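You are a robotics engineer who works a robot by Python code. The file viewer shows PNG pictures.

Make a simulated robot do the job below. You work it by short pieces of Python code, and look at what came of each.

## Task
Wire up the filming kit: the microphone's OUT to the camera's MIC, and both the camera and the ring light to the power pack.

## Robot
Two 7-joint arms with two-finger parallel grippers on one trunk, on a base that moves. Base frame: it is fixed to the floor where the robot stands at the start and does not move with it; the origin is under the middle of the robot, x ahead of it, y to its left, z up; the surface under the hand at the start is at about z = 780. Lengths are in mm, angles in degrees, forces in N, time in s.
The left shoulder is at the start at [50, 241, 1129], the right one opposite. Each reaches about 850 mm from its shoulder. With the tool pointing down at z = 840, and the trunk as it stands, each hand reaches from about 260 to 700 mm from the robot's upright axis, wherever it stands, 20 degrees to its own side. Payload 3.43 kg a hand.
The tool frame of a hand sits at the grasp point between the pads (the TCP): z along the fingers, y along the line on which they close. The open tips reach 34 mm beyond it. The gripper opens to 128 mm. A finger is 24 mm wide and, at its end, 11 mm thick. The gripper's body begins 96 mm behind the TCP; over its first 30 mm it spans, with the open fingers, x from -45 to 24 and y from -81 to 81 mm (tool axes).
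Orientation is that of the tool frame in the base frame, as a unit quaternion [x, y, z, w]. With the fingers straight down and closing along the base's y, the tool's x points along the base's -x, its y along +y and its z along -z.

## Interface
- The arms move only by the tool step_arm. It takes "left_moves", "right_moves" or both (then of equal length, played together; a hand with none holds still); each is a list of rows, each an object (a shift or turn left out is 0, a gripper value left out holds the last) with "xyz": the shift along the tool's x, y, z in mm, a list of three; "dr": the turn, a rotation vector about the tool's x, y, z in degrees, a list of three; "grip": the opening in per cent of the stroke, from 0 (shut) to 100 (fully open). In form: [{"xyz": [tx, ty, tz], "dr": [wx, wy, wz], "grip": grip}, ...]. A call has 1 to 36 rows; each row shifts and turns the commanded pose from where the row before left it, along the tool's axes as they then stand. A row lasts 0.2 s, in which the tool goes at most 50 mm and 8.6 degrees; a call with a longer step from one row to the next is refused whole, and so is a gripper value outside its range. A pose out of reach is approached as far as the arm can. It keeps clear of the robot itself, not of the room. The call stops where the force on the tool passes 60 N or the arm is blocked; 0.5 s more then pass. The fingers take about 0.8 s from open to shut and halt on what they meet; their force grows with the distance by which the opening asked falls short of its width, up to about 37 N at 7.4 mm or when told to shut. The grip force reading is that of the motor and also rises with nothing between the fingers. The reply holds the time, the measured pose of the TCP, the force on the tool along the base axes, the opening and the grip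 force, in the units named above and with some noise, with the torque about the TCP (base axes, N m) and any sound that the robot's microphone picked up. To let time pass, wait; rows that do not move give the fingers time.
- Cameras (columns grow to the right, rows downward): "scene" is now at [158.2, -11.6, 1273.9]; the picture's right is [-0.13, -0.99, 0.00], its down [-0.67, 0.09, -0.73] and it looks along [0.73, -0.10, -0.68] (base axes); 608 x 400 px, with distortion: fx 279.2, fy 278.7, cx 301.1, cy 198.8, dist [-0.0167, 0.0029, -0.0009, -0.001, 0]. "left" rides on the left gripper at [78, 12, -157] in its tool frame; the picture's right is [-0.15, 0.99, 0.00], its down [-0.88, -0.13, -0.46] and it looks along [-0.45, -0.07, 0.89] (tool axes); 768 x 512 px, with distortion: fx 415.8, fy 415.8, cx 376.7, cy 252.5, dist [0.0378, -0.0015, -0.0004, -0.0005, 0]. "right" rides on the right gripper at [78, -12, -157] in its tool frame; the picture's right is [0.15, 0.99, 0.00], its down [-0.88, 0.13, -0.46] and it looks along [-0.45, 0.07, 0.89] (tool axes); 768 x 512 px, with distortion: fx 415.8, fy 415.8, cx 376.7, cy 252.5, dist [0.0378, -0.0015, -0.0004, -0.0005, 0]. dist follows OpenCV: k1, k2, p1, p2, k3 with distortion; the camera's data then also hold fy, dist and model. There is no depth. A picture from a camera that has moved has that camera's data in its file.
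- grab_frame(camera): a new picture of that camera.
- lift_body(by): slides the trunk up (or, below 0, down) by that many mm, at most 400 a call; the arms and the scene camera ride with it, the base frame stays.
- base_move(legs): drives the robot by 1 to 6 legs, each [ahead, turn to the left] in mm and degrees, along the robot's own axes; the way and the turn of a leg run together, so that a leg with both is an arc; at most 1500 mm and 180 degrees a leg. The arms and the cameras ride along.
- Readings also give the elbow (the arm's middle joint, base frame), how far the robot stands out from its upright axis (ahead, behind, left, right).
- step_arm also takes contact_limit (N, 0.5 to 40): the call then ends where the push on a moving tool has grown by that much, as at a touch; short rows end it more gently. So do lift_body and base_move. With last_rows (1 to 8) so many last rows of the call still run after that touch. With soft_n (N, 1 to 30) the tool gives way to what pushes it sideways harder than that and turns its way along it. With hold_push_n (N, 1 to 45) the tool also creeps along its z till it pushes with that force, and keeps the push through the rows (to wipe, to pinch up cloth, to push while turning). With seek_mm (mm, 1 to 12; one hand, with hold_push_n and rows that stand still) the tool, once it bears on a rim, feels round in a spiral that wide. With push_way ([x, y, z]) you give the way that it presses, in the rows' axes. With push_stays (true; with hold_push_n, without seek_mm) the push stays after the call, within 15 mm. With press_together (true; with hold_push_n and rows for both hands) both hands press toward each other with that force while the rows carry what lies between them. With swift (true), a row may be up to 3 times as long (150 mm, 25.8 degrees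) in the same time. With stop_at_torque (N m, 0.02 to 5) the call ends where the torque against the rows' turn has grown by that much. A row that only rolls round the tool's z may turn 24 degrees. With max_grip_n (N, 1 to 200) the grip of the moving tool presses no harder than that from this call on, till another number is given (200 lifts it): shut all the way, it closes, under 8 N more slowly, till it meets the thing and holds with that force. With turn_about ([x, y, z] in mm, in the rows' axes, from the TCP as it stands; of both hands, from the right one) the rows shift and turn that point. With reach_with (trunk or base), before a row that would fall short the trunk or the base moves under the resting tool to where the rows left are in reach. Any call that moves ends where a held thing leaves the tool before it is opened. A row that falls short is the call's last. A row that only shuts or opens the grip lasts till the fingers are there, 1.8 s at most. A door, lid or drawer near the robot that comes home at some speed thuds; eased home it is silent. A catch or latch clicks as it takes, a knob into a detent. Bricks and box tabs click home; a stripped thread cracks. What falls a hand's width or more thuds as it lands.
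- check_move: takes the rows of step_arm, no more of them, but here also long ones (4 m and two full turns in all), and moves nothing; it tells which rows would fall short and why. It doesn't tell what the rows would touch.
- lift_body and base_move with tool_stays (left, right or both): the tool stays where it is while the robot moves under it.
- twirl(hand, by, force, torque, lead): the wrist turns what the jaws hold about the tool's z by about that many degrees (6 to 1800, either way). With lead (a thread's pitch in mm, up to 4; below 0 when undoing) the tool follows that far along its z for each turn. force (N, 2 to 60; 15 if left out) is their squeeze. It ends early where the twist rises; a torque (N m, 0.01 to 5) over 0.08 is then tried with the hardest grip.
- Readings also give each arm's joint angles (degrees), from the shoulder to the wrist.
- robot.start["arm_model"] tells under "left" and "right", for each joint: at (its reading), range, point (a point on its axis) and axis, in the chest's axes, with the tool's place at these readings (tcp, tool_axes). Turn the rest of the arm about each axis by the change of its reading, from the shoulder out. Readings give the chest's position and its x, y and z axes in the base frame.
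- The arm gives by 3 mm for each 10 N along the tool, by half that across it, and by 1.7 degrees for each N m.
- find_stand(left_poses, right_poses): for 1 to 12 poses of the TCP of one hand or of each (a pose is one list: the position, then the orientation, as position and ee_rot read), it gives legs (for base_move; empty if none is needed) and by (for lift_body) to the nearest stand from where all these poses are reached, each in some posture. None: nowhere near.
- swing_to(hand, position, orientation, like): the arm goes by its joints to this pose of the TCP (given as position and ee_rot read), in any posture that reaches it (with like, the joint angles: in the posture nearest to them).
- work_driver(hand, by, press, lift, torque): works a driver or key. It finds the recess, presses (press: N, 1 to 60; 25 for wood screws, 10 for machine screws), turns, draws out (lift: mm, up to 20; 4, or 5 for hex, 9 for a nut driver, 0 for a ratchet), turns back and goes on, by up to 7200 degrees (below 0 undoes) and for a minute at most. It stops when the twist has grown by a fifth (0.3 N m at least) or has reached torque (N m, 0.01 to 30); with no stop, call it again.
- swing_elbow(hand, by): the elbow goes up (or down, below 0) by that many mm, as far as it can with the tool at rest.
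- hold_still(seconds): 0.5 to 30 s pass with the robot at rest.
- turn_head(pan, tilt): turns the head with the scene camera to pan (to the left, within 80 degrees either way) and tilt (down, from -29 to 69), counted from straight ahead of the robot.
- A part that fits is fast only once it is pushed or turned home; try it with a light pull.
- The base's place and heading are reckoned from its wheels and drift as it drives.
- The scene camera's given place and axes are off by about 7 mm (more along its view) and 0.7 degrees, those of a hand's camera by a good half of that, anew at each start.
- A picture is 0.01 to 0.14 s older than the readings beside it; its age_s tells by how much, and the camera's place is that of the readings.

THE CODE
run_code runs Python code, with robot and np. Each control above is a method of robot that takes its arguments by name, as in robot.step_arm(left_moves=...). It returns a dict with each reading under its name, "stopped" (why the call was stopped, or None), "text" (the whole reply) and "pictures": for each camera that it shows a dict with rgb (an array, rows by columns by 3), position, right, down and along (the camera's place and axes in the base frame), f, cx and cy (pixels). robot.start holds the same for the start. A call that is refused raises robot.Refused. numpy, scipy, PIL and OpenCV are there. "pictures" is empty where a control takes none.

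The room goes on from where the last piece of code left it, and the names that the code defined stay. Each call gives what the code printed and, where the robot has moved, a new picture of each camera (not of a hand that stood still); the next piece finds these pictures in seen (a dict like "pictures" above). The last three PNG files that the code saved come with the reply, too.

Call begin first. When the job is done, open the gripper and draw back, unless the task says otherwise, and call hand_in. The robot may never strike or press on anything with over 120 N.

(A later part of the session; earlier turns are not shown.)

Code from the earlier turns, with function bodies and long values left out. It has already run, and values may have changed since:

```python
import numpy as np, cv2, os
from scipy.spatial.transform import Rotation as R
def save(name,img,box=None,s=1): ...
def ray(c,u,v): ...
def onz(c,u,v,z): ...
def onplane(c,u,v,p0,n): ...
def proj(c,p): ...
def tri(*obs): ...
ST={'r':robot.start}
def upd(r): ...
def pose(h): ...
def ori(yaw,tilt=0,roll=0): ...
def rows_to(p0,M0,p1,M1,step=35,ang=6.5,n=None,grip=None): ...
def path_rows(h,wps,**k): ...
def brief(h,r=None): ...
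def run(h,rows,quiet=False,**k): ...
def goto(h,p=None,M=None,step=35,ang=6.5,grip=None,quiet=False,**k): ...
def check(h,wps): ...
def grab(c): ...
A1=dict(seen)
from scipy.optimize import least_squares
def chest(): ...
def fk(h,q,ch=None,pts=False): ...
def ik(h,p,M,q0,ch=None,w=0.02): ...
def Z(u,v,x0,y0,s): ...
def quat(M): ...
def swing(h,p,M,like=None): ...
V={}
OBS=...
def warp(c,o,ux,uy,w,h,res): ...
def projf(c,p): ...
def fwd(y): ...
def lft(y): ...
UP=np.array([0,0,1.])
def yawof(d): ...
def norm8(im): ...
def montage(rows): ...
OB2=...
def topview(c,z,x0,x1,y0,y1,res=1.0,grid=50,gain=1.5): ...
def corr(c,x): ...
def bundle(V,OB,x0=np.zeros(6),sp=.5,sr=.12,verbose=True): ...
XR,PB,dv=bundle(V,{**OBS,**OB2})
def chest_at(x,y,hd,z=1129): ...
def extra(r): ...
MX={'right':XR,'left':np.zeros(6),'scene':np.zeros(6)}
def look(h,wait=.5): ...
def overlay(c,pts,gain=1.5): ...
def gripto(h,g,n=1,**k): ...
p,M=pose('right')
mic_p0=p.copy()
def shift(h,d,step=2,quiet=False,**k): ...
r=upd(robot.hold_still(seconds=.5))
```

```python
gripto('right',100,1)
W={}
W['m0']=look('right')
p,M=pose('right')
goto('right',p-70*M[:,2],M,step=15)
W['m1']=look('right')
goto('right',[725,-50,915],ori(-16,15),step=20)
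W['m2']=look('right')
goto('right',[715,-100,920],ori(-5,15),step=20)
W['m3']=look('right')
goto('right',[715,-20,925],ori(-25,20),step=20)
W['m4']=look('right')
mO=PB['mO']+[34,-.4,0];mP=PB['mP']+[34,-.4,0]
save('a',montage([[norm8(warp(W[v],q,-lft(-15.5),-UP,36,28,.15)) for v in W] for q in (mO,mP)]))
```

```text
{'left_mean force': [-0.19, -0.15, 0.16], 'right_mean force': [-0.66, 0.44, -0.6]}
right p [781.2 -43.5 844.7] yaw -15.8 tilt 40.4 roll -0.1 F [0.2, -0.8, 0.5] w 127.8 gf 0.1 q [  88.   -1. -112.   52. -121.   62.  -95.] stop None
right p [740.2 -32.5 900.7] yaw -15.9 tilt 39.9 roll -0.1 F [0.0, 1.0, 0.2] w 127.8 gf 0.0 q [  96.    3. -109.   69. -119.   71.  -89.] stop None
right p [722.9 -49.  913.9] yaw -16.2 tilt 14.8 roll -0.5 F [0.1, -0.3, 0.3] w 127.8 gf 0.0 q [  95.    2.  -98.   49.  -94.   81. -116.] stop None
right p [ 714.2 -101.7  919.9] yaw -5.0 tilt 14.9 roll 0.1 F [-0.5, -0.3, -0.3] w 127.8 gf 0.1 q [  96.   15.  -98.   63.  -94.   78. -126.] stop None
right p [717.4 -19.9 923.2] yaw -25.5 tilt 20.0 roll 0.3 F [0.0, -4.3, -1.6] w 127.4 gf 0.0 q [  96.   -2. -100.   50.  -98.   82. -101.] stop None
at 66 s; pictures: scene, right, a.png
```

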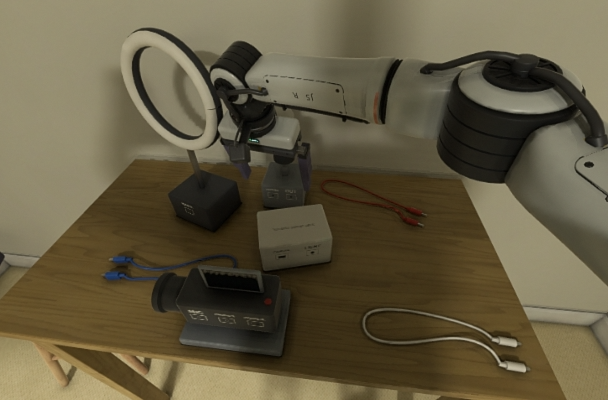

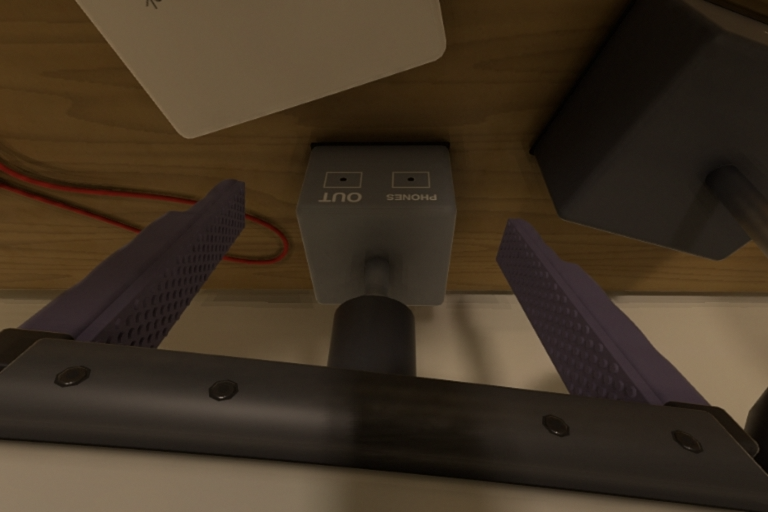

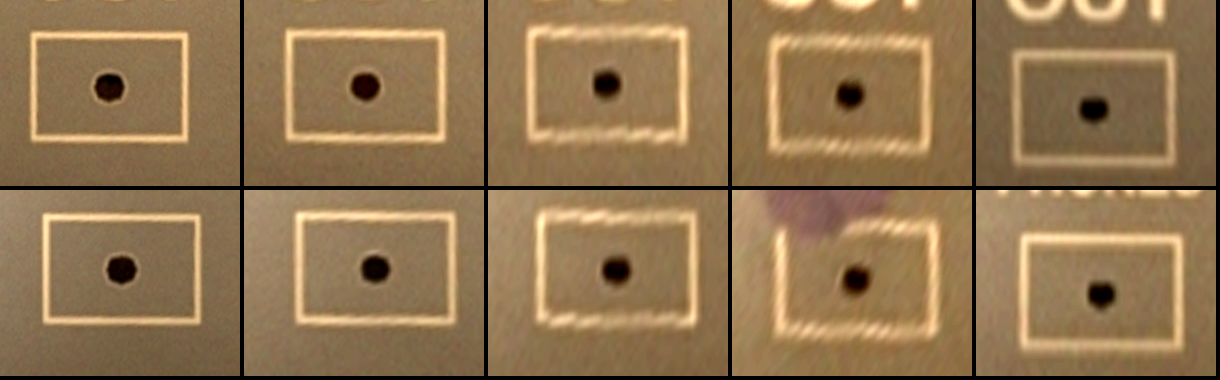

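```python
Sc1=seen['scene']
shift('right',[-2,-20,0],2)
goto('right',[700,-110,930],ori(-16,15),step=10)
goto('right',[640,-260,950],ori(-60,15),step=25)
Sc2=look('scene')
save('a',montage([[cv2.resize(Sc1['rgb'][10:240,100:330],None,fx=3,fy=3,interpolation=cv2.INTER_CUBIC),cv2.resize(Sc2['rgb'][10:240,100:330],None,fx=3,fy=3,interpolation=cv2.INTER_CUBIC)]]))
```

```text
right p [714.6 -37.7 924. ] yaw -25.2 tilt 20.2 roll 0.0 F [-0.5, 0.0, -0.7] w 127.8 gf 0.1 q [  97.    2. -100.   55.  -99.   82. -100.] stop None
right p [ 700.8 -109.2  932. ] yaw -16.1 tilt 14.7 roll 0.1 F [-0.7, 0.0, 0.4] w 127.8 gf 0.1 q [  98.   17.  -98.   67.  -95.   82. -113.] stop None
right p [ 639.2 -261.4  949.3] yaw -59.8 tilt 15.1 roll 0.2 F [-0.4, 0.7, 0.1] w 127.8 gf 0.0 q [ 102.   37. -100.   85.  -95.   92.  -74.] stop None
at 73 s; pictures: scene, right, a.png
```

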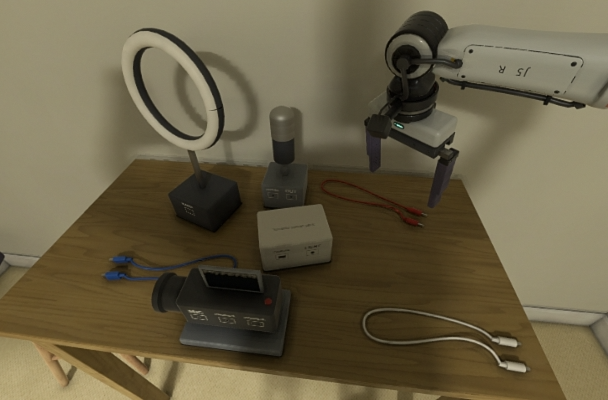

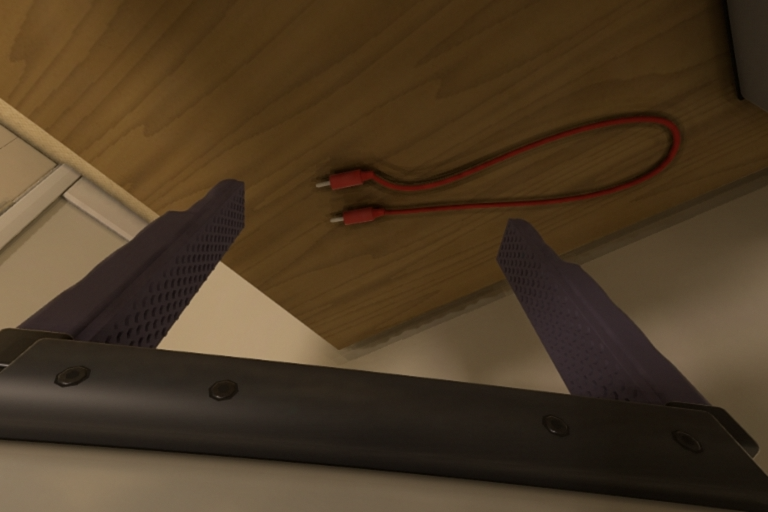

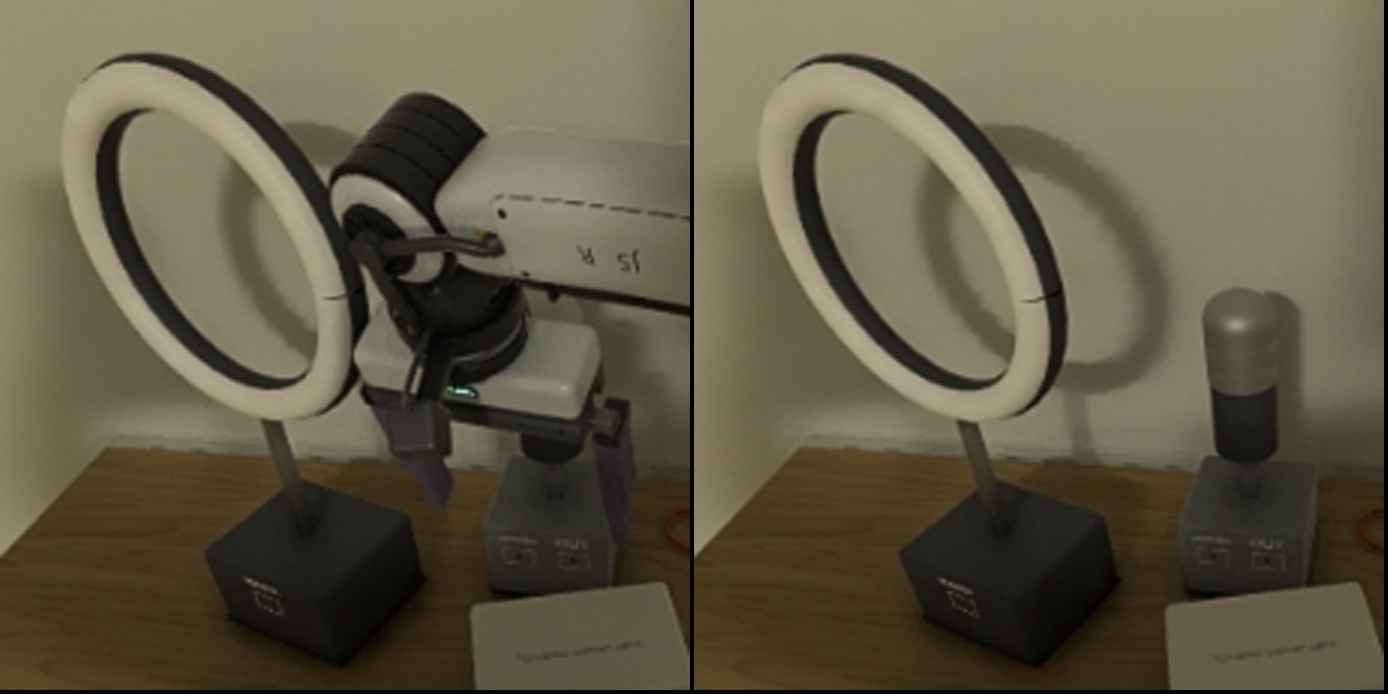

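```python
n=fwd(-32);rc=PB['rP']+50*n
for uv in [(152,28.3),(224.3,116.7),(122,60),(202,150),(200,72),(140,110)]:
    q=onplane(Sc2,*uv,rc,n);print(q,round(float((q-rc)@lft(-32)),1))
print('mic top',onplane(Sc2,100+546/3,10+288/3,[797,-48,0],fwd(0)),onplane(Sc2,100+510/3,10+330/3,[797,-48,0],fwd(0)),onplane(Sc2,100+584/3,10+330/3,[797,-48,0],fwd(0)))
print('ring base',[onz(Sc2,100+u/3,10+v/3,780) for u,v in [(230,620),(340,665),(425,578)]],[onz(Sc2,100+u/3,10+v/3,852) for u,v in [(207,553),(295,480),(408,516)]])
c1,c4=corr(V['cam1'],XR),corr(V['cam4'],XR)
print('lens',tri((c1,583,238),(c4,568,104)),[onz(c4,*uv,885) for uv in [(520,185),(488,95),(306,200),(340,245)]],onz(c4,583,145,850),onz(c4,552,62,850))
save('a',topview(c4,885,380,640,-40,260,.4,20))
```

```text
[ 776.1  158.2 1175.7] 8.0
[ 717.4   64.2 1046.9] -102.8
[ 831.1  246.3 1116. ] 111.8
[758.  129.2 956.7] -26.2
[ 734.4   91.4 1119.1] -70.8
[ 834.9  252.3 1016.6] 118.9
mic top [ 797.   -43.7 1024.4] [797.  -16.6 994.7] [797.  -69.6 991.2]
ring base [array([747.3, 230.3, 780. ]), array([686.8, 136.3, 780. ]), array([777.2,  73.4, 780. ])] [array([748.7, 226.4, 852. ]), array([834.3, 172.5, 852. ]), array([773.8,  76.4, 852. ])]
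lens (array([510.6, 191. , 846.9]), [9.2, 9.2]) [array([528. , 131.2, 885. ]), array([462.2, 148.1, 885. ]), array([437.1,  10.2, 885. ]), array([481.5,   0.5, 885. ])] [551.1 179.  850. ] [485.  189.6 850. ]
at 73 s; pictures: a.png
```

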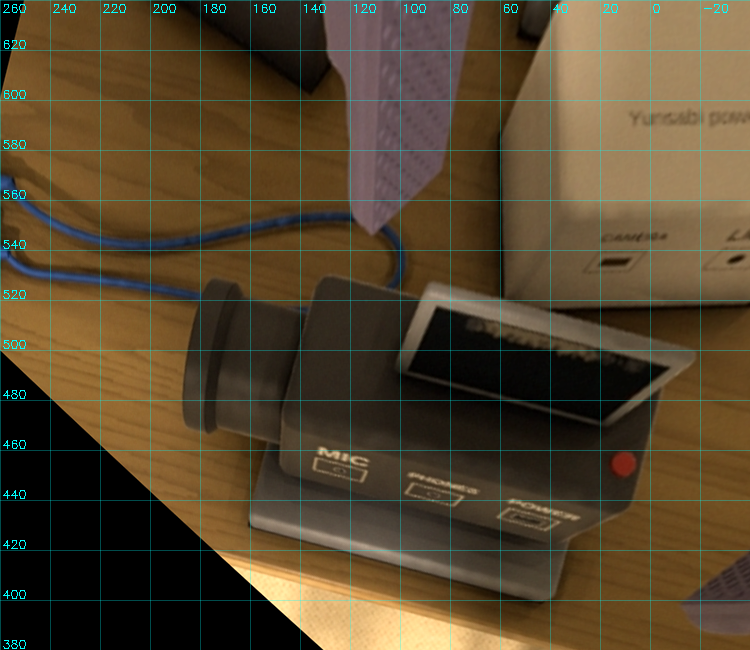

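```python
def sbox(P,c,yaw,half):
    d=P-np.array(c);q=np.abs(np.c_[d@fwd(yaw),d@lft(yaw),d[:,2]])-np.array(half)
    return np.linalg.norm(np.maximum(q,0),axis=1)+np.minimum(q.max(1),0)
def scap(P,a,b,r):
    a,b=np.array(a,float),np.array(b,float);t=np.clip((P-a)@(b-a)/((b-a)@(b-a)),0,1);return np.linalg.norm(P-a-t[:,None]*(b-a),axis=1)-r
def storus(P,c,yaw,Rr,r):
    d=P-np.array(c);return np.hypot(np.hypot(d@lft(yaw),d[:,2])-Rr,d@fwd(yaw))-r
G={'mic':np.array([797,-48.4,0]),'ring':np.array([774,150,0.]),'pack':np.array([624,-47,0.]),'cam':PB['cPH']*[1,1,0]+35*fwd(-15.2)}
def obst(P):
    c=G['cam']
    return {'ring':np.minimum(storus(P,G['ring']+[-3,0,1065],-32,100,19),scap(P,G['ring']+[0,0,850],G['ring']+[0,0,960],8)),
    'ringbase':sbox(P,G['ring']+[0,0,816],-32,[55,56,36]),
    'mic':np.minimum(sbox(P,G['mic']+[0,0,816],-15.6,[50,50,36]),scap(P,G['mic']+[0,0,900],G['mic']+[0,0,1000],26)),
    'pack':sbox(P,G['pack']+[0,0,818],1.8,[50,69,38]),
    'cam':np.min([sbox(P,c+[0,0,843],-15.2,[35,71,42]),sbox(P,c+[0,0,790],-15.2,[60,85,10]),sbox(P,c+95*lft(-15.2)+[0,0,850],-15.2,[33,25,33]),sbox(P,[484,58,912],-15.2,[6,46,28])],axis=0),
    'table':P[:,2]-780}
def boxpts(x,y,z,s=9):
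    g=[np.linspace(a,b,max(2,int(abs(b-a)/s)+1)) for a,b in (x,y,z)]
    X=np.array(np.meshgrid(*g)).reshape(3,-1).T
    on=np.zeros(len(X),bool)
    for i,(a,b) in enumerate((x,y,z)): on|=np.isclose(X[:,i],a)|np.isclose(X[:,i],b)
    return X[on]
def handpts(h,w):
    out={}
    out['fing']=np.vstack([boxpts((-12,12),(s*w/2,s*(w/2+11)),(0,34),6) for s in(1,-1)]+[boxpts((-13,13),(s*w/2,s*(w/2+20)),(-96,0)) for s in(1,-1)])
    yb=max(81,w/2+26)
    out['body']=np.vstack([boxpts((-45,24),(-yb,yb),(-126,-96)),boxpts((-45,35),(-75,75),(-160,-126)),boxpts((-45,45),(-45,45),(-200,-160),15),boxpts((-55,55),(-55,55),(-290,-200),15)])
    sy=12 if h=='left' else -12
    out['hcam']=boxpts((55,108),(sy-25,sy+25),(-195,-140))
    return out
def clear(h,wps,w,start=None):
    p,M=start or pose(h);H=handpts(h,w);res={};q=np.array(ST['r'][h+'_joint angles'],float)
    for j,(p1,M1) in enumerate(wps):
        p1=p if p1 is None else np.array(p1,float);M1=M if M1 is None else M1
        rv=R.from_matrix(M.T@M1).as_rotvec();n=max(1,int(max(np.linalg.norm(p1-p)/12,np.degrees(np.linalg.norm(rv))/5)))
        for i in range(1,n+1):
            pp=p+(p1-p)*i/n;MM=M@R.from_rotvec(rv*i/n).as_matrix()
            parts={k:pp+X@MM.T for k,X in H.items()};rad={k:0 for k in parts}
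            if i==n or i%3==0:
                q,e=ik(h,pp,MM,q);ps=fk(h,q,pts=True)[2];parts['arm']=np.linspace(ps[3],ps[5],15);rad['arm']=60
            for k,X in parts.items():
                for o,d in obst(X).items():
                    m=d.min()-rad[k]
                    if m<res.get((k,o),(1e9,))[0]: res[(k,o)]=(round(float(m),1),j)
        p,M=p1,M1
    print('clear:',sorted([(v[0],k[0],k[1],v[1]) for k,v in res.items() if v[0]<40]))
clear('right',[([717.4,-19.9,923.2],ori(-25.5,20))],128,start=(np.array([714,-102,920.]),ori(-5,15)))
wps=[([672,-315,880],ori(-128,20))]
clear('right',wps,128);check('right',wps)
run('right',path_rows('right',wps,step=25))
W['r1']=look('right')
```

```text
clear: [(-16.8, 'body', 'ring', 0), (-12.4, 'fing', 'ring', 0), (25.7, 'arm', 'ring', 0), (31.0, 'fing', 'mic', 0), (32.7, 'fing', 'pack', 0), (37.8, 'body', 'mic', 0)]
clear: []
every row is in reach
right p [ 671.6 -315.2  879. ] yaw -128.0 tilt 20.1 roll -0.3 F [0.5, -0.8, 0.1] w 127.8 gf 0.0 q [  91.   19. -102.   37.  -91.  100.  -35.] stop None
at 76 s; pictures: scene, right
```

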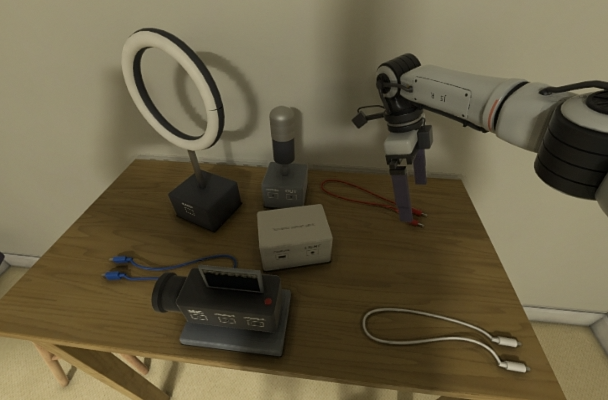

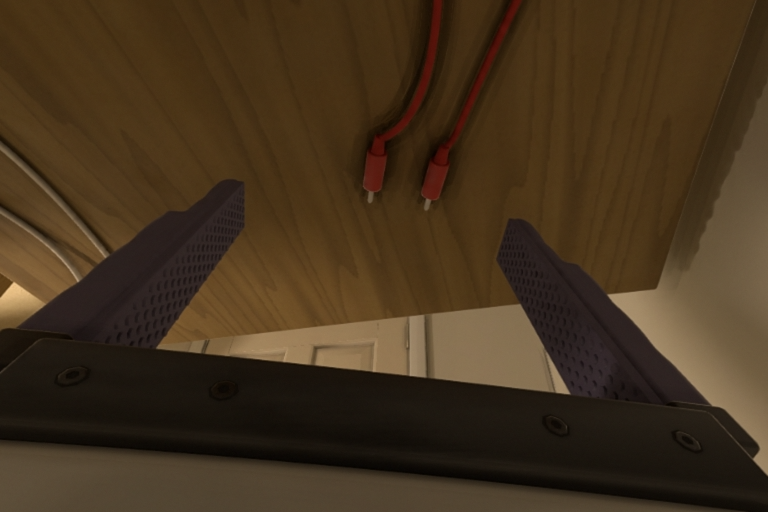

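```python
gripto('right',0,1)
W['shut']=look('right')
goto('right',[620,-300,835],ori(-128,20),step=15)
r=shift('right',[0,0,-30],1,contact_limit=3)
r=upd(robot.hold_still(seconds=.5));brief('right')
W['touch']=look('right',0)
shift('right',[0,0,30],5)
save('a',W['touch'],(280,140,480,340),4)
save('b',topview(W['r1'],786,620,740,-400,-280,.15,10))
```

```text
{'left_mean force': [-0.02, -0.07, 0.1], 'right_mean force': [0.05, 0.17, -0.05]}
right p [ 671.5 -315.7  879.2] yaw -128.0 tilt 20.0 roll -0.2 F [0.1, 0.0, 0.8] w 0.3 gf 0.1 q [  91.   19. -102.   38.  -92.  100.  -34.] stop None
right p [ 619.4 -300.6  832.9] yaw -127.8 tilt 20.1 roll 0.0 F [0.0, -0.7, -0.7] w 0.3 gf 0.0 q [  90.   29. -105.   63.  -90.   96.  -19.] stop None
{'stopped in row 23 (right hand)': "the force on the tool changed by as much as was asked; the commanded pose now lies on the row's line, as far along as the tool got"}
right p [ 620.2 -300.7  815.7] yaw -128.0 tilt 20.1 roll -0.1 F [0.2, -0.4, 0.7] w 0.3 gf 0.0 q [  88.   29. -105.   61.  -90.   94.  -20.] stop stopped in row 23 (right hand): the force on the tool changed by as much as was asked; the commanded pose now lies on the row's line, as far along as the tool got
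right p [ 620.2 -300.7  815.7] yaw -128.0 tilt 20.0 roll -0.0 F [0.2, -0.1, 1.1] w 0.3 gf 0.1 q [  88.   29. -105.   61.  -90.   94.  -20.] stop None
right p [ 620.6 -299.5  844.9] yaw -128.0 tilt 20.1 roll -0.1 F [-0.6, -0.5, -0.4] w 0.3 gf 0.1 q [  91.   30. -104.   63.  -90.   97.  -19.] stop None
at 89 s; pictures: scene, right, a.png, b.png
```

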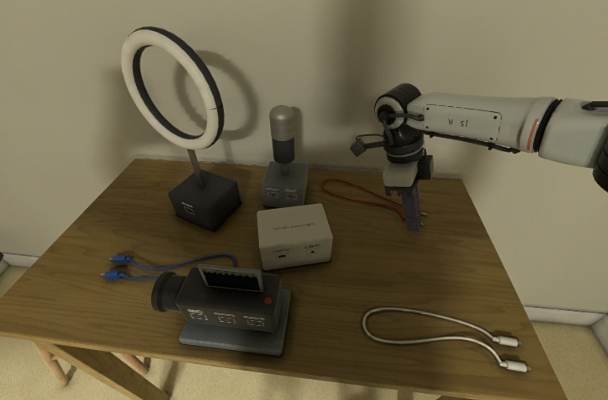

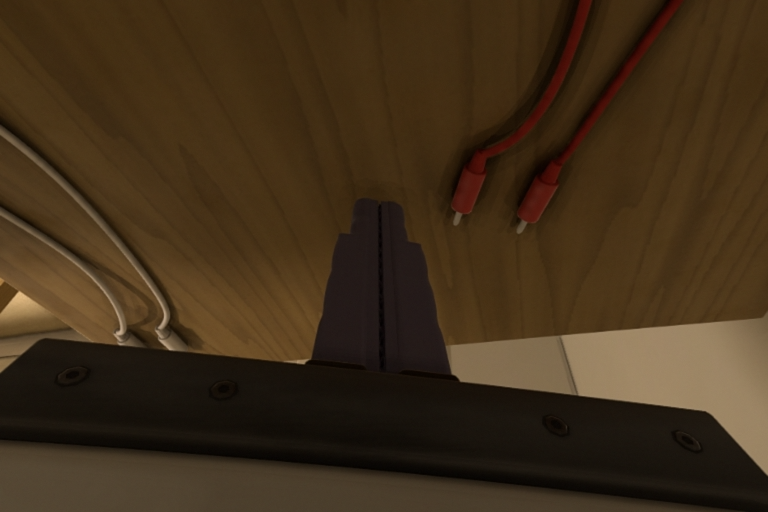

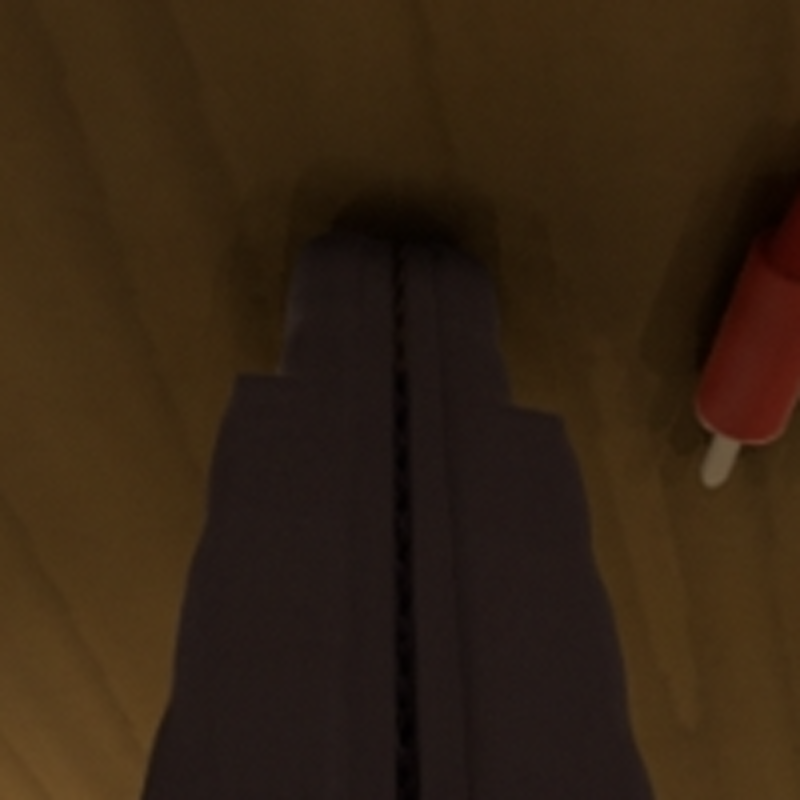

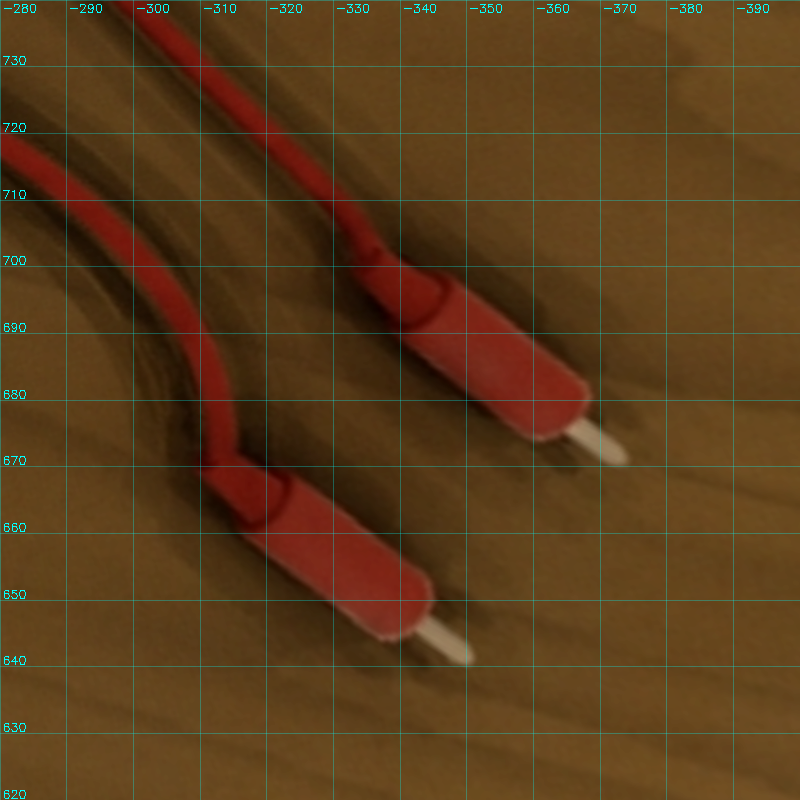

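```python
W['r2']=look('right')
c=W['touch'];p,M=c['tcp']
for t in [(12,0,34),(12,0,0),(12,0,-40),(12,0,-80)]:
    print(t,projf(c,p+M@np.array(t))[0],projf(c['raw'],p+M@np.array(t))[0])
im=np.asarray(c['rgb']).astype(float).sum(2)
for v in (210,240,280,320,360):
    row=im[v-3:v+4,372:392].mean(0);w=np.clip(np.median(row)-row-4,0,None);print(v,round(372+(w*np.arange(20)).sum()/w.sum(),2))
c=W['r1'];p,M=c['tcp']
for t in [(12,64,34),(-12,64,34),(12,-64,34),(-12,-64,34)]: print(t,projf(c,p+M@np.array(t))[0])
save('a',montage([[norm8(cv2.resize(c['rgb'][170:240,205:265],None,fx=8,fy=8,interpolation=cv2.INTER_CUBIC)),norm8(cv2.resize(c['rgb'][205:275,485:545],None,fx=8,fy=8,interpolation=cv2.INTER_CUBIC))]]))
W['rA']=corr(A1['right'],XR)
save('b',montage([[topview(W[v],786,660,710,-385,-325,.15,10) for v in ('r1','touch','r2')],[topview(W[v],786,660,710,-385,-325,.15,10) for v in ('rA','a')]]))
```

```text
(12, 0, 34) [378.8 198.7] [379.1 192.8]
(12, 0, 0) [378.9 227. ] [379.4 220.3]
(12, 0, -40) [379.1 276.5] [379.8 268.4]
(12, 0, -80) [379.5 362.1] [380.6 351.3]
210 379.46
240 380.49
280 380.46
320 381.24
360 381.84
(12, 64, 34) [506.6 223.9]
(-12, 64, 34) [493.5 266.1]
(12, -64, 34) [244.8 188.3]
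(-12, -64, 34) [244.9 234. ]
Traceback (most recent call last):
  File "code27", line 13, in <module>
    save('b',montage([[topview(W[v],786,660,710,-385,-325,.15,10) for v in ('r1','touch','r2')],[topview(W[v],786,660,710,-385,-325,.15,10) for v in ('rA','a')]]))
                                                                                                         ~^^^
KeyError: 'a'
at 89 s; pictures: scene, a.png
```

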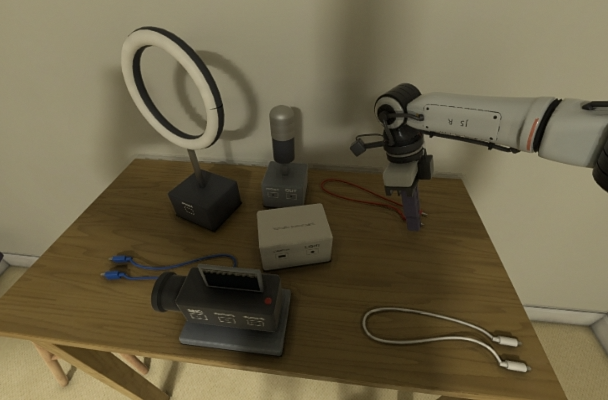

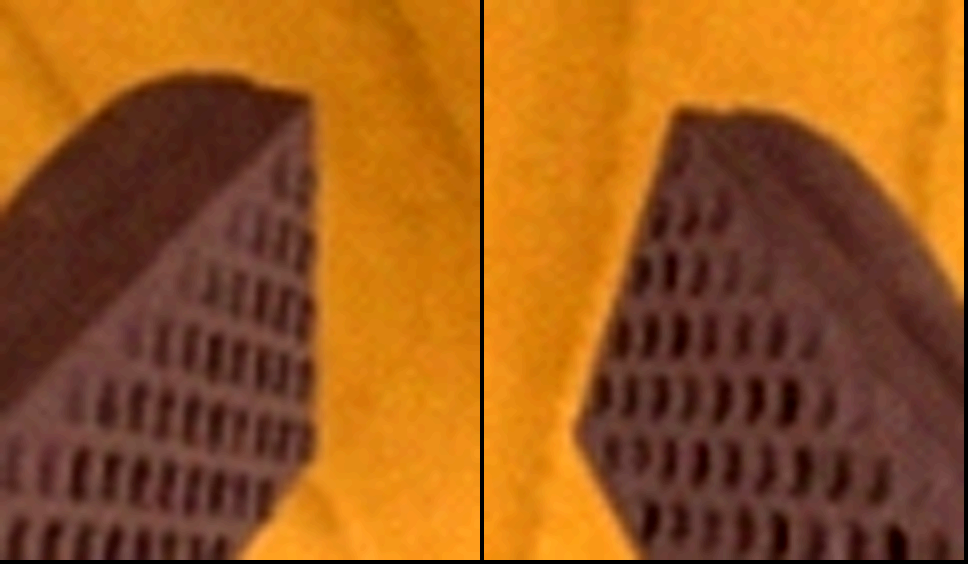

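```python
def findport(c,p,yaw,dark=False,res=.2,rng=7):
    ux,uy=-lft(yaw),-UP
    w,h=30+2*rng,22+2*rng
    im=warp(c,p,ux,uy,w,h,res).astype(np.float32).mean(2)
    if dark: im=-im
    im=im-cv2.GaussianBlur(im,(0,0),1.5/res)
    tw,th=int(round(30/res)),int(round(22/res))
    X,Y=np.meshgrid((np.arange(tw)+.5)*res-tw*res/2,(np.arange(th)+.5)*res-th*res/2)
    d=np.maximum(np.abs(X)-11.6,np.abs(Y)-7.7);T=np.exp(-d**2/2/.55**2).astype(np.float32)
    m=cv2.matchTemplate(im,T,cv2.TM_CCOEFF_NORMED);j,i=np.unravel_index(m.argmax(),m.shape)
    dx=(i+tw/2)*res-int(w/res)*res/2+(int(w/res)*res-w)/2;dy=(j+th/2)*res-h/2
    q=np.array(p)+dx*ux+dy*uy
    return projf(c,q)[0],q,float(m.max())
YW={'c':-15.2,'p':1.8,'m':-15.6,'r':-32}
AV=dict(V);AV.update({k:W[k]['raw'] for k in ('m0','m1','m2','m3','r1','r2','touch')if k not in V})
AV['n1']=W['r1']['raw'];AV['n2']=W['r2']['raw']
O3={}
for k,o in OBS.items():
    if k=='dot': O3[k]=o;continue
    O3[k]={}
    for v in o:
        uv,q,s=findport(corr(V[v],XR),PB[k],YW[k[0]],dark=k[0]=='p')
        ok=s>.45 and np.linalg.norm(uv-o[v])<2
        O3[k][v]=uv if ok else np.array(o[v])
        print(k,v,uv-o[v],round(s,2),end=' | ')
for k,p in (('nO',mO),('nP',mP)):
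    O3[k]={}
    for v in ('m0','m1','m2','m3'):
        uv,q,s=findport(W[v],p,-15.6);O3[k][v]=uv;print(k,v,round(s,2),end=' | ')
O4={'redtipA':{'n1':(370.2,202),'touch':None}}
FING={'right':[((12,64,34),(508.5,218)),((-12,64,34),(496,258.5)),((12,-64,34),(243.4,181.2)),((-12,-64,34),(244.2,226.7))]}
def toolcam(h):
    c=robot.start['pictures'][h];d=dict(c)
    s=1 if h=='left' else -1
    p=np.array(robot.start[h+'_position']);M=R.from_quat(robot.start[h+'_ee_rot']).as_matrix()
    L=[(x['raw'],)+x['tcp'] for x in TCL[h]] or [(c,p,M)]
    d['position']=np.mean([M.T@(c['position']-p) for c,p,M in L],0)
    for k in('right','down','along'): d[k]=np.mean([M.T@c[k] for c,p,M in L],0)
    return d
TCL={'right':[W[k] for k in ('m0','m1','m2','m3','r1','r2','touch','shut')],'left':[]}
TC={h:toolcam(h) for h in('left','right')}
print('\n',TC['right']['position'],np.round(TC['right']['along'],4).tolist())
def bundle2(h,V,OB,zs={},x0=np.zeros(6),sp=.4,sr=.1):
    ks=list(OB);vs=sorted({v for o in OB.values() for v in o})
    p0=np.array([tri(*[(V[v],*uv) for v,uv in OB[k].items()])[0] for k in ks])
    def f(z):
        x=z[:6];dv=z[6:6+6*len(vs)].reshape(-1,6);pts=z[6+6*len(vs):].reshape(-1,3)
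        cs={v:corr(V[v],x+dv[i]) for i,v in enumerate(vs)}
        r=[(x[:3])/3,(x[3:])/.35,(dv[:,:3]/sp).ravel(),(dv[:,3:]/sr).ravel()]
        tc=corr(TC[h],x)
        for t,uv in FING[h]: r.append((projf(tc,np.array(t,float))[0]-uv)/1.5)
        for k,p in zip(ks,pts):
            w=.4 if len(k)<=4 else 2
            for v,uv in OB[k].items(): r.append((projf(cs[v],p)[0]-uv)/w)
            if k in zs: r.append([(p[2]-zs[k])/1.5])
        return np.concatenate(r)
    s=least_squares(f,np.r_[x0,np.zeros(6*len(vs)),p0.ravel()],loss='soft_l1',f_scale=2)
    cov=np.linalg.inv(s.jac.T@s.jac);pts=dict(zip(ks,s.x[6+6*len(vs):].reshape(-1,3)))
    print('mount',np.round(s.x[:6],2).tolist(),'sd',np.round(np.sqrt(np.diag(cov))[:6],2).tolist(),'rms',s.fun.std())
    for k in ks: print(k,pts[k])
    tc=corr(TC[h],s.x[:6])
    print([projf(tc,np.array(t,float))[0]-uv for t,uv in FING[h]])
    return s.x[:6],pts
XR2,PB2=bundle2('right',AV,{**O3,**OB2},zs={'redtip1':786,'redtip2':786,'tablecorner':780})
```

```text
cMIC cam1 [-0.6 -0.7] 0.76 | cMIC cam2 [-0.5 -0.1] 0.83 | cMIC cam3 [-0.6 -0.5] 0.84 | cMIC cam4 [-2.2 -1.8] 0.71 | cPH cam1 [-0.1 -0.7] 0.78 | cPH cam2 [-0.1 -0.5] 0.84 | cPH cam3 [-0.4  0.1] 0.86 | cPH cam4 [-1.1 -0.2] 0.73 | cPW cam1 [-0.1 -1.4] 0.74 | cPW cam2 [-0.2 -0.1] 0.78 | cPW cam3 [0.1 0.5] 0.81 | cPW cam4 [-0.3  0.1] 0.68 | pL pack1 [-0.2 -0.1] 0.56 | pL pack2 [-0.5 -0.7] 0.44 | pL cam1 [-0.2 -0.5] 0.46 | pL cam2 [-0.7 -0. ] 0.39 | pL cam4 [-0.7 -0.5] 0.35 | pL top1 [ 0.1 -0.1] 0.28 | pC pack1 [-0.3  0.1] 0.47 | pC pack2 [-0.8 -0.6] 0.37 | pC cam3 [ 0.1 -0.5] 0.43 | pC cam4 [-0.2 -0.7] 0.36 | pC top1 [2.3 2.2] 0.19 | mO mic1 [-0.4  0.3] 0.78 | mO mic2 [0.1 0.9] 0.75 | mO top1 [-0.4 -0.4] 0.69 | mO pack2 [ 0.2 -0.5] 0.4 | mP mic1 [-0.7 -0.3] 0.79 | mP mic2 [-0.5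 -0.4] 0.72 | mP top1 [-0.4 -0.1] 0.66 | mP pack2 [0.5 0.1] 0.77 | mP cam4 [-0.6  0.6] 0.7 | rP cam1 [-0.4  0.2] 0.7 | rP cam4 [-0.7 -0.7] 0.75 | nO m0 0.7 | nO m1 0.77 | nO m2 0.77 | nO m3 0.76 | nP m0 0.71 | nP m1 0.76 | nP m2 0.76 | nP m3 0.69 | 
 [  78.2  -10.9 -157.4] [-0.4512, 0.0662, 0.89]
mount [0.03, -1.13, -0.13, 0.25, -0.01, 0.17] sd [0.64, 0.66, 0.83, 0.14, 0.13, 0.11] rms 0.4142676905612539
cMIC [466.7 119.8 845.1]
cPH [453.8  76.2 846. ]
cPW [442.4  32.9 846.3]
dot [455.1   9.8 885.7]
pL [576.7 -77.7 825. ]
pC [575.  -18.2 825.4]
mO [709.1 -55.8 826.2]
mP [721.3 -13.1 824.9]
rP [726.3 177.5 828.4]
nO [743.5 -55.8 826.1]
nP [755.3 -14.1 826.1]
packTopRR [ 674.5 -113.8  856.8]
packTopRL [671.9  21.8 857.5]
packTopFL [576.8  19.5 857.3]
packBotFR [ 578.8 -115.4  784. ]
micTopRR [ 798.  -105.3  851.6]
micTopFL [728.4  10.  852.9]
camBaseFR [411.9   0.7 784.5]
camBaseFL [457.2 164.3 779.2]
screenTR [471.   15.8 940. ]
screenTL [495.3 100.5 937.7]
whtip1 [ 335.4 -377.1  792.2]
whtip2 [ 370.4 -389.6  790.4]
redtip1 [ 640.9 -352.   785.2]
redtip2 [ 671.  -375.1  785.3]
tablecorner [ 285.5 -406.4  780.3]
[array([-0.7, -0.9]), array([-1.5,  1.3]), array([ 1.4, -0.4]), array([0.6, 0.4])]
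at 89 s; pictures: none, as the robot has not moved
```

```python
MX['right']=XR2;PB=PB2
def rec(c,h='right'): 
    d=corr(c['raw'],MX[h]);d['raw']=c['raw'];d['tcp']=c['tcp'];return d
for k in list(W):
    if 'raw' in W[k]: W[k]=rec(W[k])
def plugview(c,p,yaw,res=.1,gain=None,L=70,Wd=40):
    # plug's pin points up in the picture; ticks every 5 mm
    im=norm8(warp(c,p,-lft(yaw),-fwd(yaw),Wd,L,res)).copy();H,Wp=im.shape[:2];ov=im.copy()
    for a in range(-int(L/10)*5,int(L/2)+1,5):
        v=int(round(H/2-a/res));cv2.line(ov,(0,v),(Wp,v),(0,255,255),1);cv2.putText(im,str(a),(0,v-2),0,.4,(255,255,255),1);cv2.putText(ov,str(a),(0,v-2),0,.4,(255,255,255),1)
    for a in range(-int(Wd/10)*5,int(Wd/2)+1,5):
        u=int(round(Wp/2-a/res));cv2.line(ov,(u,0),(u,H),(0,255,255) if a else (255,255,255),1)
    return cv2.addWeighted(ov,.35,im,.65,0)
yw=-126;pc=np.array([686.5,-353,786.])
Mp=ori(yw,20)
def tcp_for(pc,yaw,tilt,zclear=1.2,back=1.0,table=779.8):
    t=np.radians(tilt);z=table+zclear+34*np.cos(t)+12*np.sin(t)
    s=(z-pc[2])/np.cos(t)
    return pc-back*fwd(yaw)-s*ori(yaw,tilt)[:,2]
pt=tcp_for(pc,yw,20);print(pt)
check('right',[(pt+[0,0,35],Mp),(pt,Mp)])
goto('right',pt+[0,0,35],Mp,step=15,grip=25)
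W['r3']=look('right')
W['rA']=corr(A1['right'],XR2)
save('a',montage([[plugview(W[v],pc,yw,Wd=30) for v in ('r1','r2','r3','rA')]]))
```

```text
[ 693.7 -343.   817.1]
right hand would fall short: row 2 (row 2: the arm is stretched; short by 24.0 mm and 0.0 degrees; the last pose is in reach with the trunk moved by -50.0 mm; with reach_with the robot looks for a place from which the rows are in reach)
right p [ 694.9 -343.2  854.3] yaw -126.1 tilt 19.9 roll 0.5 F [-0.1, 0.1, 0.2] w 32.0 gf 0.0 q [  87.   11. -105.   16.  -91.   96.  -49.] stop None
at 92 s; pictures: scene, right, a.png
```

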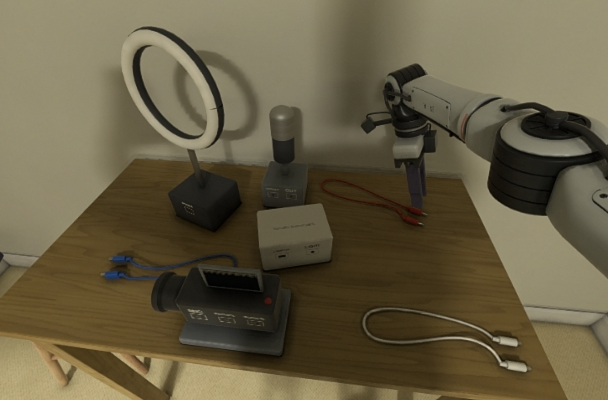

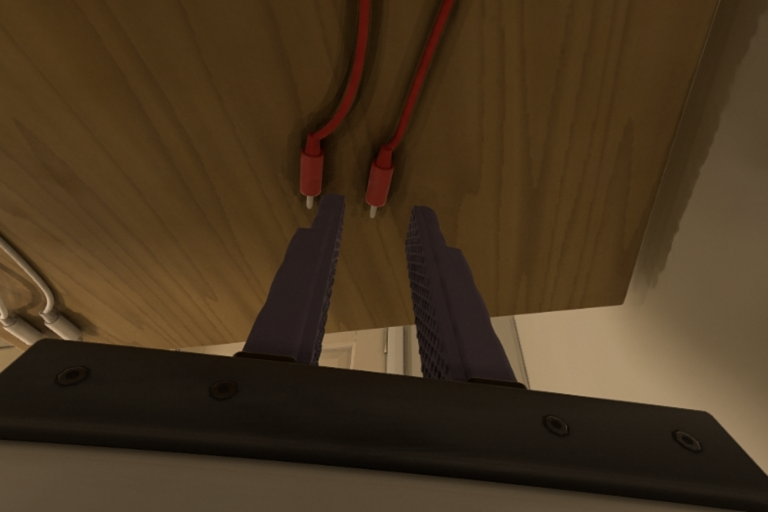

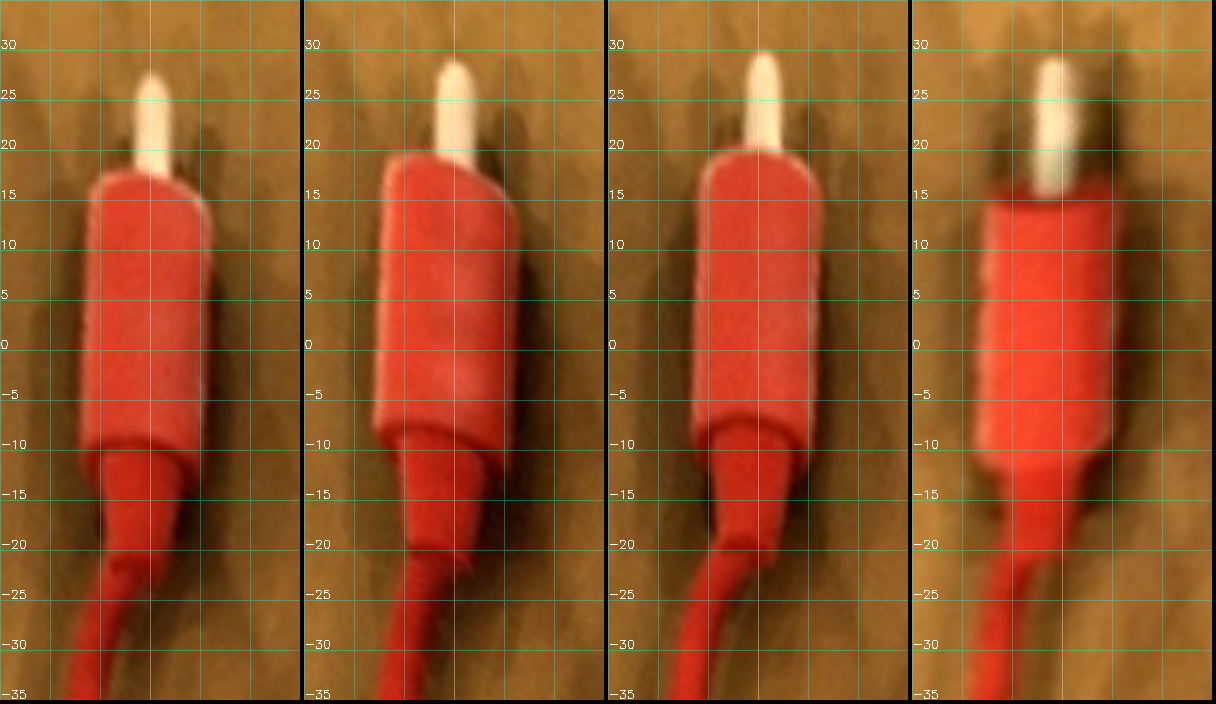

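```python
def meanpose(h,n=2):
    ps=[];qs=[]
    for i in range(n):
        upd(robot.hold_still(seconds=.5));p,M=pose(h);ps.append(p);qs.append(M)
    p=np.mean(ps,0);M=R.from_matrix(np.array(qs)).mean().as_matrix()
    ST['r'][h+'_position']=p;ST['r'][h+'_ee_rot']=quat(M)
    return p,M
def settle(h,p,M,tol=.5,it=3,**k):
    for i in range(it):
        a,B=meanpose(h,1);e=np.linalg.norm(a-p);ea=np.degrees(np.linalg.norm(R.from_matrix(M.T@B).as_rotvec()))
        if e<tol and ea<.35: break
        r=goto(h,p,M,step=4,ang=2,quiet=True,**k)
        if r['stopped']: print('STOP',r['stopped']);break
    a,B=meanpose(h,1);print('err',a-p);brief(h)
def grasp_tcp(front,yaw,tilt,gap=3,zc=.7,table=779.8):
    t=np.radians(tilt);p=np.array(front,float)-(gap+34*np.sin(t)+12*np.cos(t))*fwd(yaw)
    p[2]=table+zc+34*np.cos(t)+12*np.sin(t);return p
shift('right',[0,0,25],8)
r=upd(robot.lift_body(by=-60,tool_stays='right'));brief('right');print(r['chest position'],r['left_position'])
yw=-127.5;front=pc+15.5*fwd(-126)+.1*lft(-126);Mp=ori(yw,15);pt=grasp_tcp(front,yw,15);print(pt)
check('right',[(pt+[0,0,20],Mp),(pt,Mp)])
goto('right',pt+[0,0,20],Mp,step=10,grip=22)
settle('right',pt+[0,0,20],Mp)
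W['r4']=look('right',0)
save('a',montage([[plugview(W[v],front,yw,Wd=40) for v in ('r3','r4')]]))
```

```text
right p [ 694.1 -345.2  879. ] yaw -126.1 tilt 19.9 roll 0.5 F [-0.4, 0.2, 0.5] w 32.0 gf 0.1 q [  89.   12. -105.   18.  -91.   98.  -49.] stop None
right p [ 693.9 -345.2  879.4] yaw -126.1 tilt 19.9 roll 0.5 F [0.0, -0.1, -0.5] w 32.0 gf 0.1 q [  95.   12. -107.   18.  -89.  103.  -50.] stop None
[83.6, 0.1, 1073.7] [484.6, 401.8, 961.0]
[ 691.7 -347.   816.4]
every row is in reach
right p [ 691.4 -345.7  836.1] yaw -127.6 tilt 15.1 roll -0.3 F [0.3, -1.0, 0.3] w 28.0 gf 0.1 q [  93.   20. -104.   30.  -87.   97.  -43.] stop None
err [1.2 0.1 1.4]
right p [ 692.9 -346.9  837.8] yaw -127.6 tilt 14.8 roll 0.2 F [0.7, -0.2, 0.5] w 28.0 gf 0.0 q [  93.   21. -104.   32.  -87.   96.  -42.] stop None
at 100 s; pictures: scene, right, left, a.png
```

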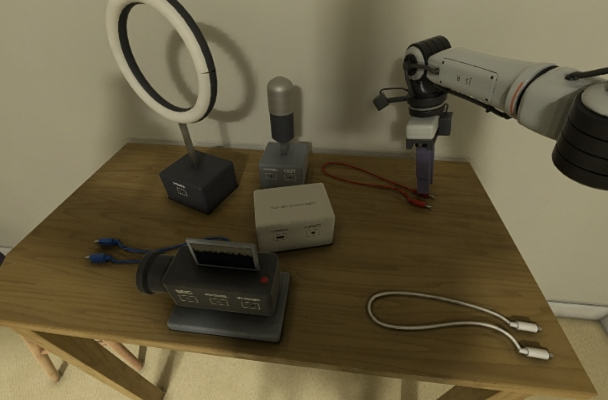

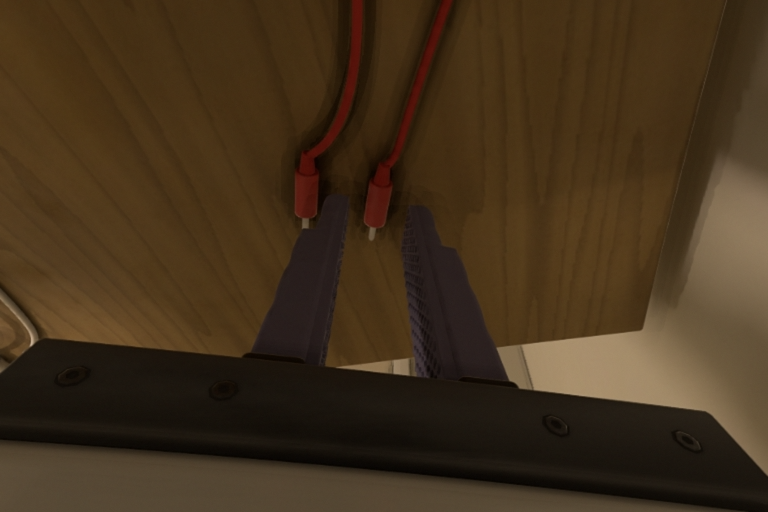

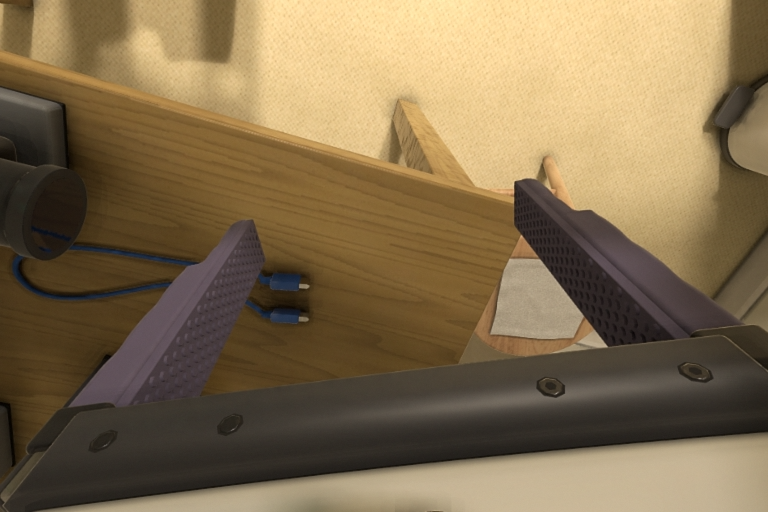

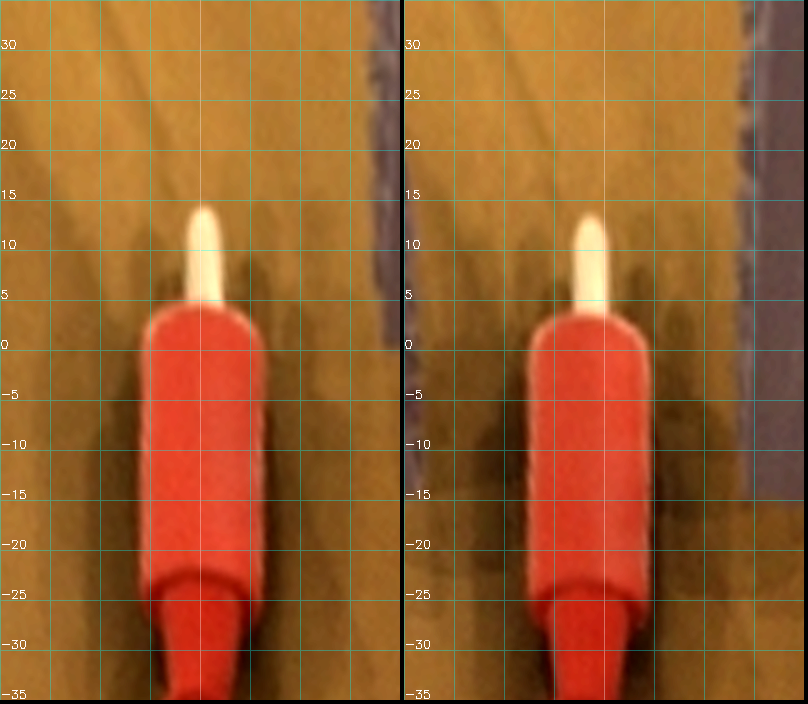

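```python
front2=front+1.3*lft(yw)-.5*fwd(yw);pt=grasp_tcp(front2,yw,15)
r=goto('right',pt+[0,0,4],Mp,step=3,contact_limit=3)
r=shift('right',[0,0,-7],.7,contact_limit=2.5)
p,M=meanpose('right');print(p,p-pt,ST['r']['right_contact_force'])
W['r5']=look('right',0)
save('a',W['r5'],(300,150,460,310),5)
```

```text
right p [ 692.1 -348.   817.6] yaw -127.0 tilt 15.1 roll -0.2 F [0.5, -0.4, 0.1] w 28.0 gf 0.1 q [  91.   20. -105.   30.  -87.   95.  -43.] stop None
{'stopped in row 10 (right hand)': "the force on the tool changed by as much as was asked; the commanded pose now lies on the row's line, as far along as the tool got"}
right p [ 692.9 -347.3  815.4] yaw -127.0 tilt 15.1 roll -0.2 F [-0.3, 0.2, 0.0] w 28.0 gf 0.0 q [  91.   20. -105.   29.  -87.   95.  -44.] stop stopped in row 10 (right hand): the force on the tool changed by as much as was asked; the commanded pose now lies on the row's line, as far along as the tool got
[ 692.9 -347.3  815.4] [-0.1  0.1 -1. ] [0.1, -0.9, -1.0]
at 105 s; pictures: scene, right, a.png
```

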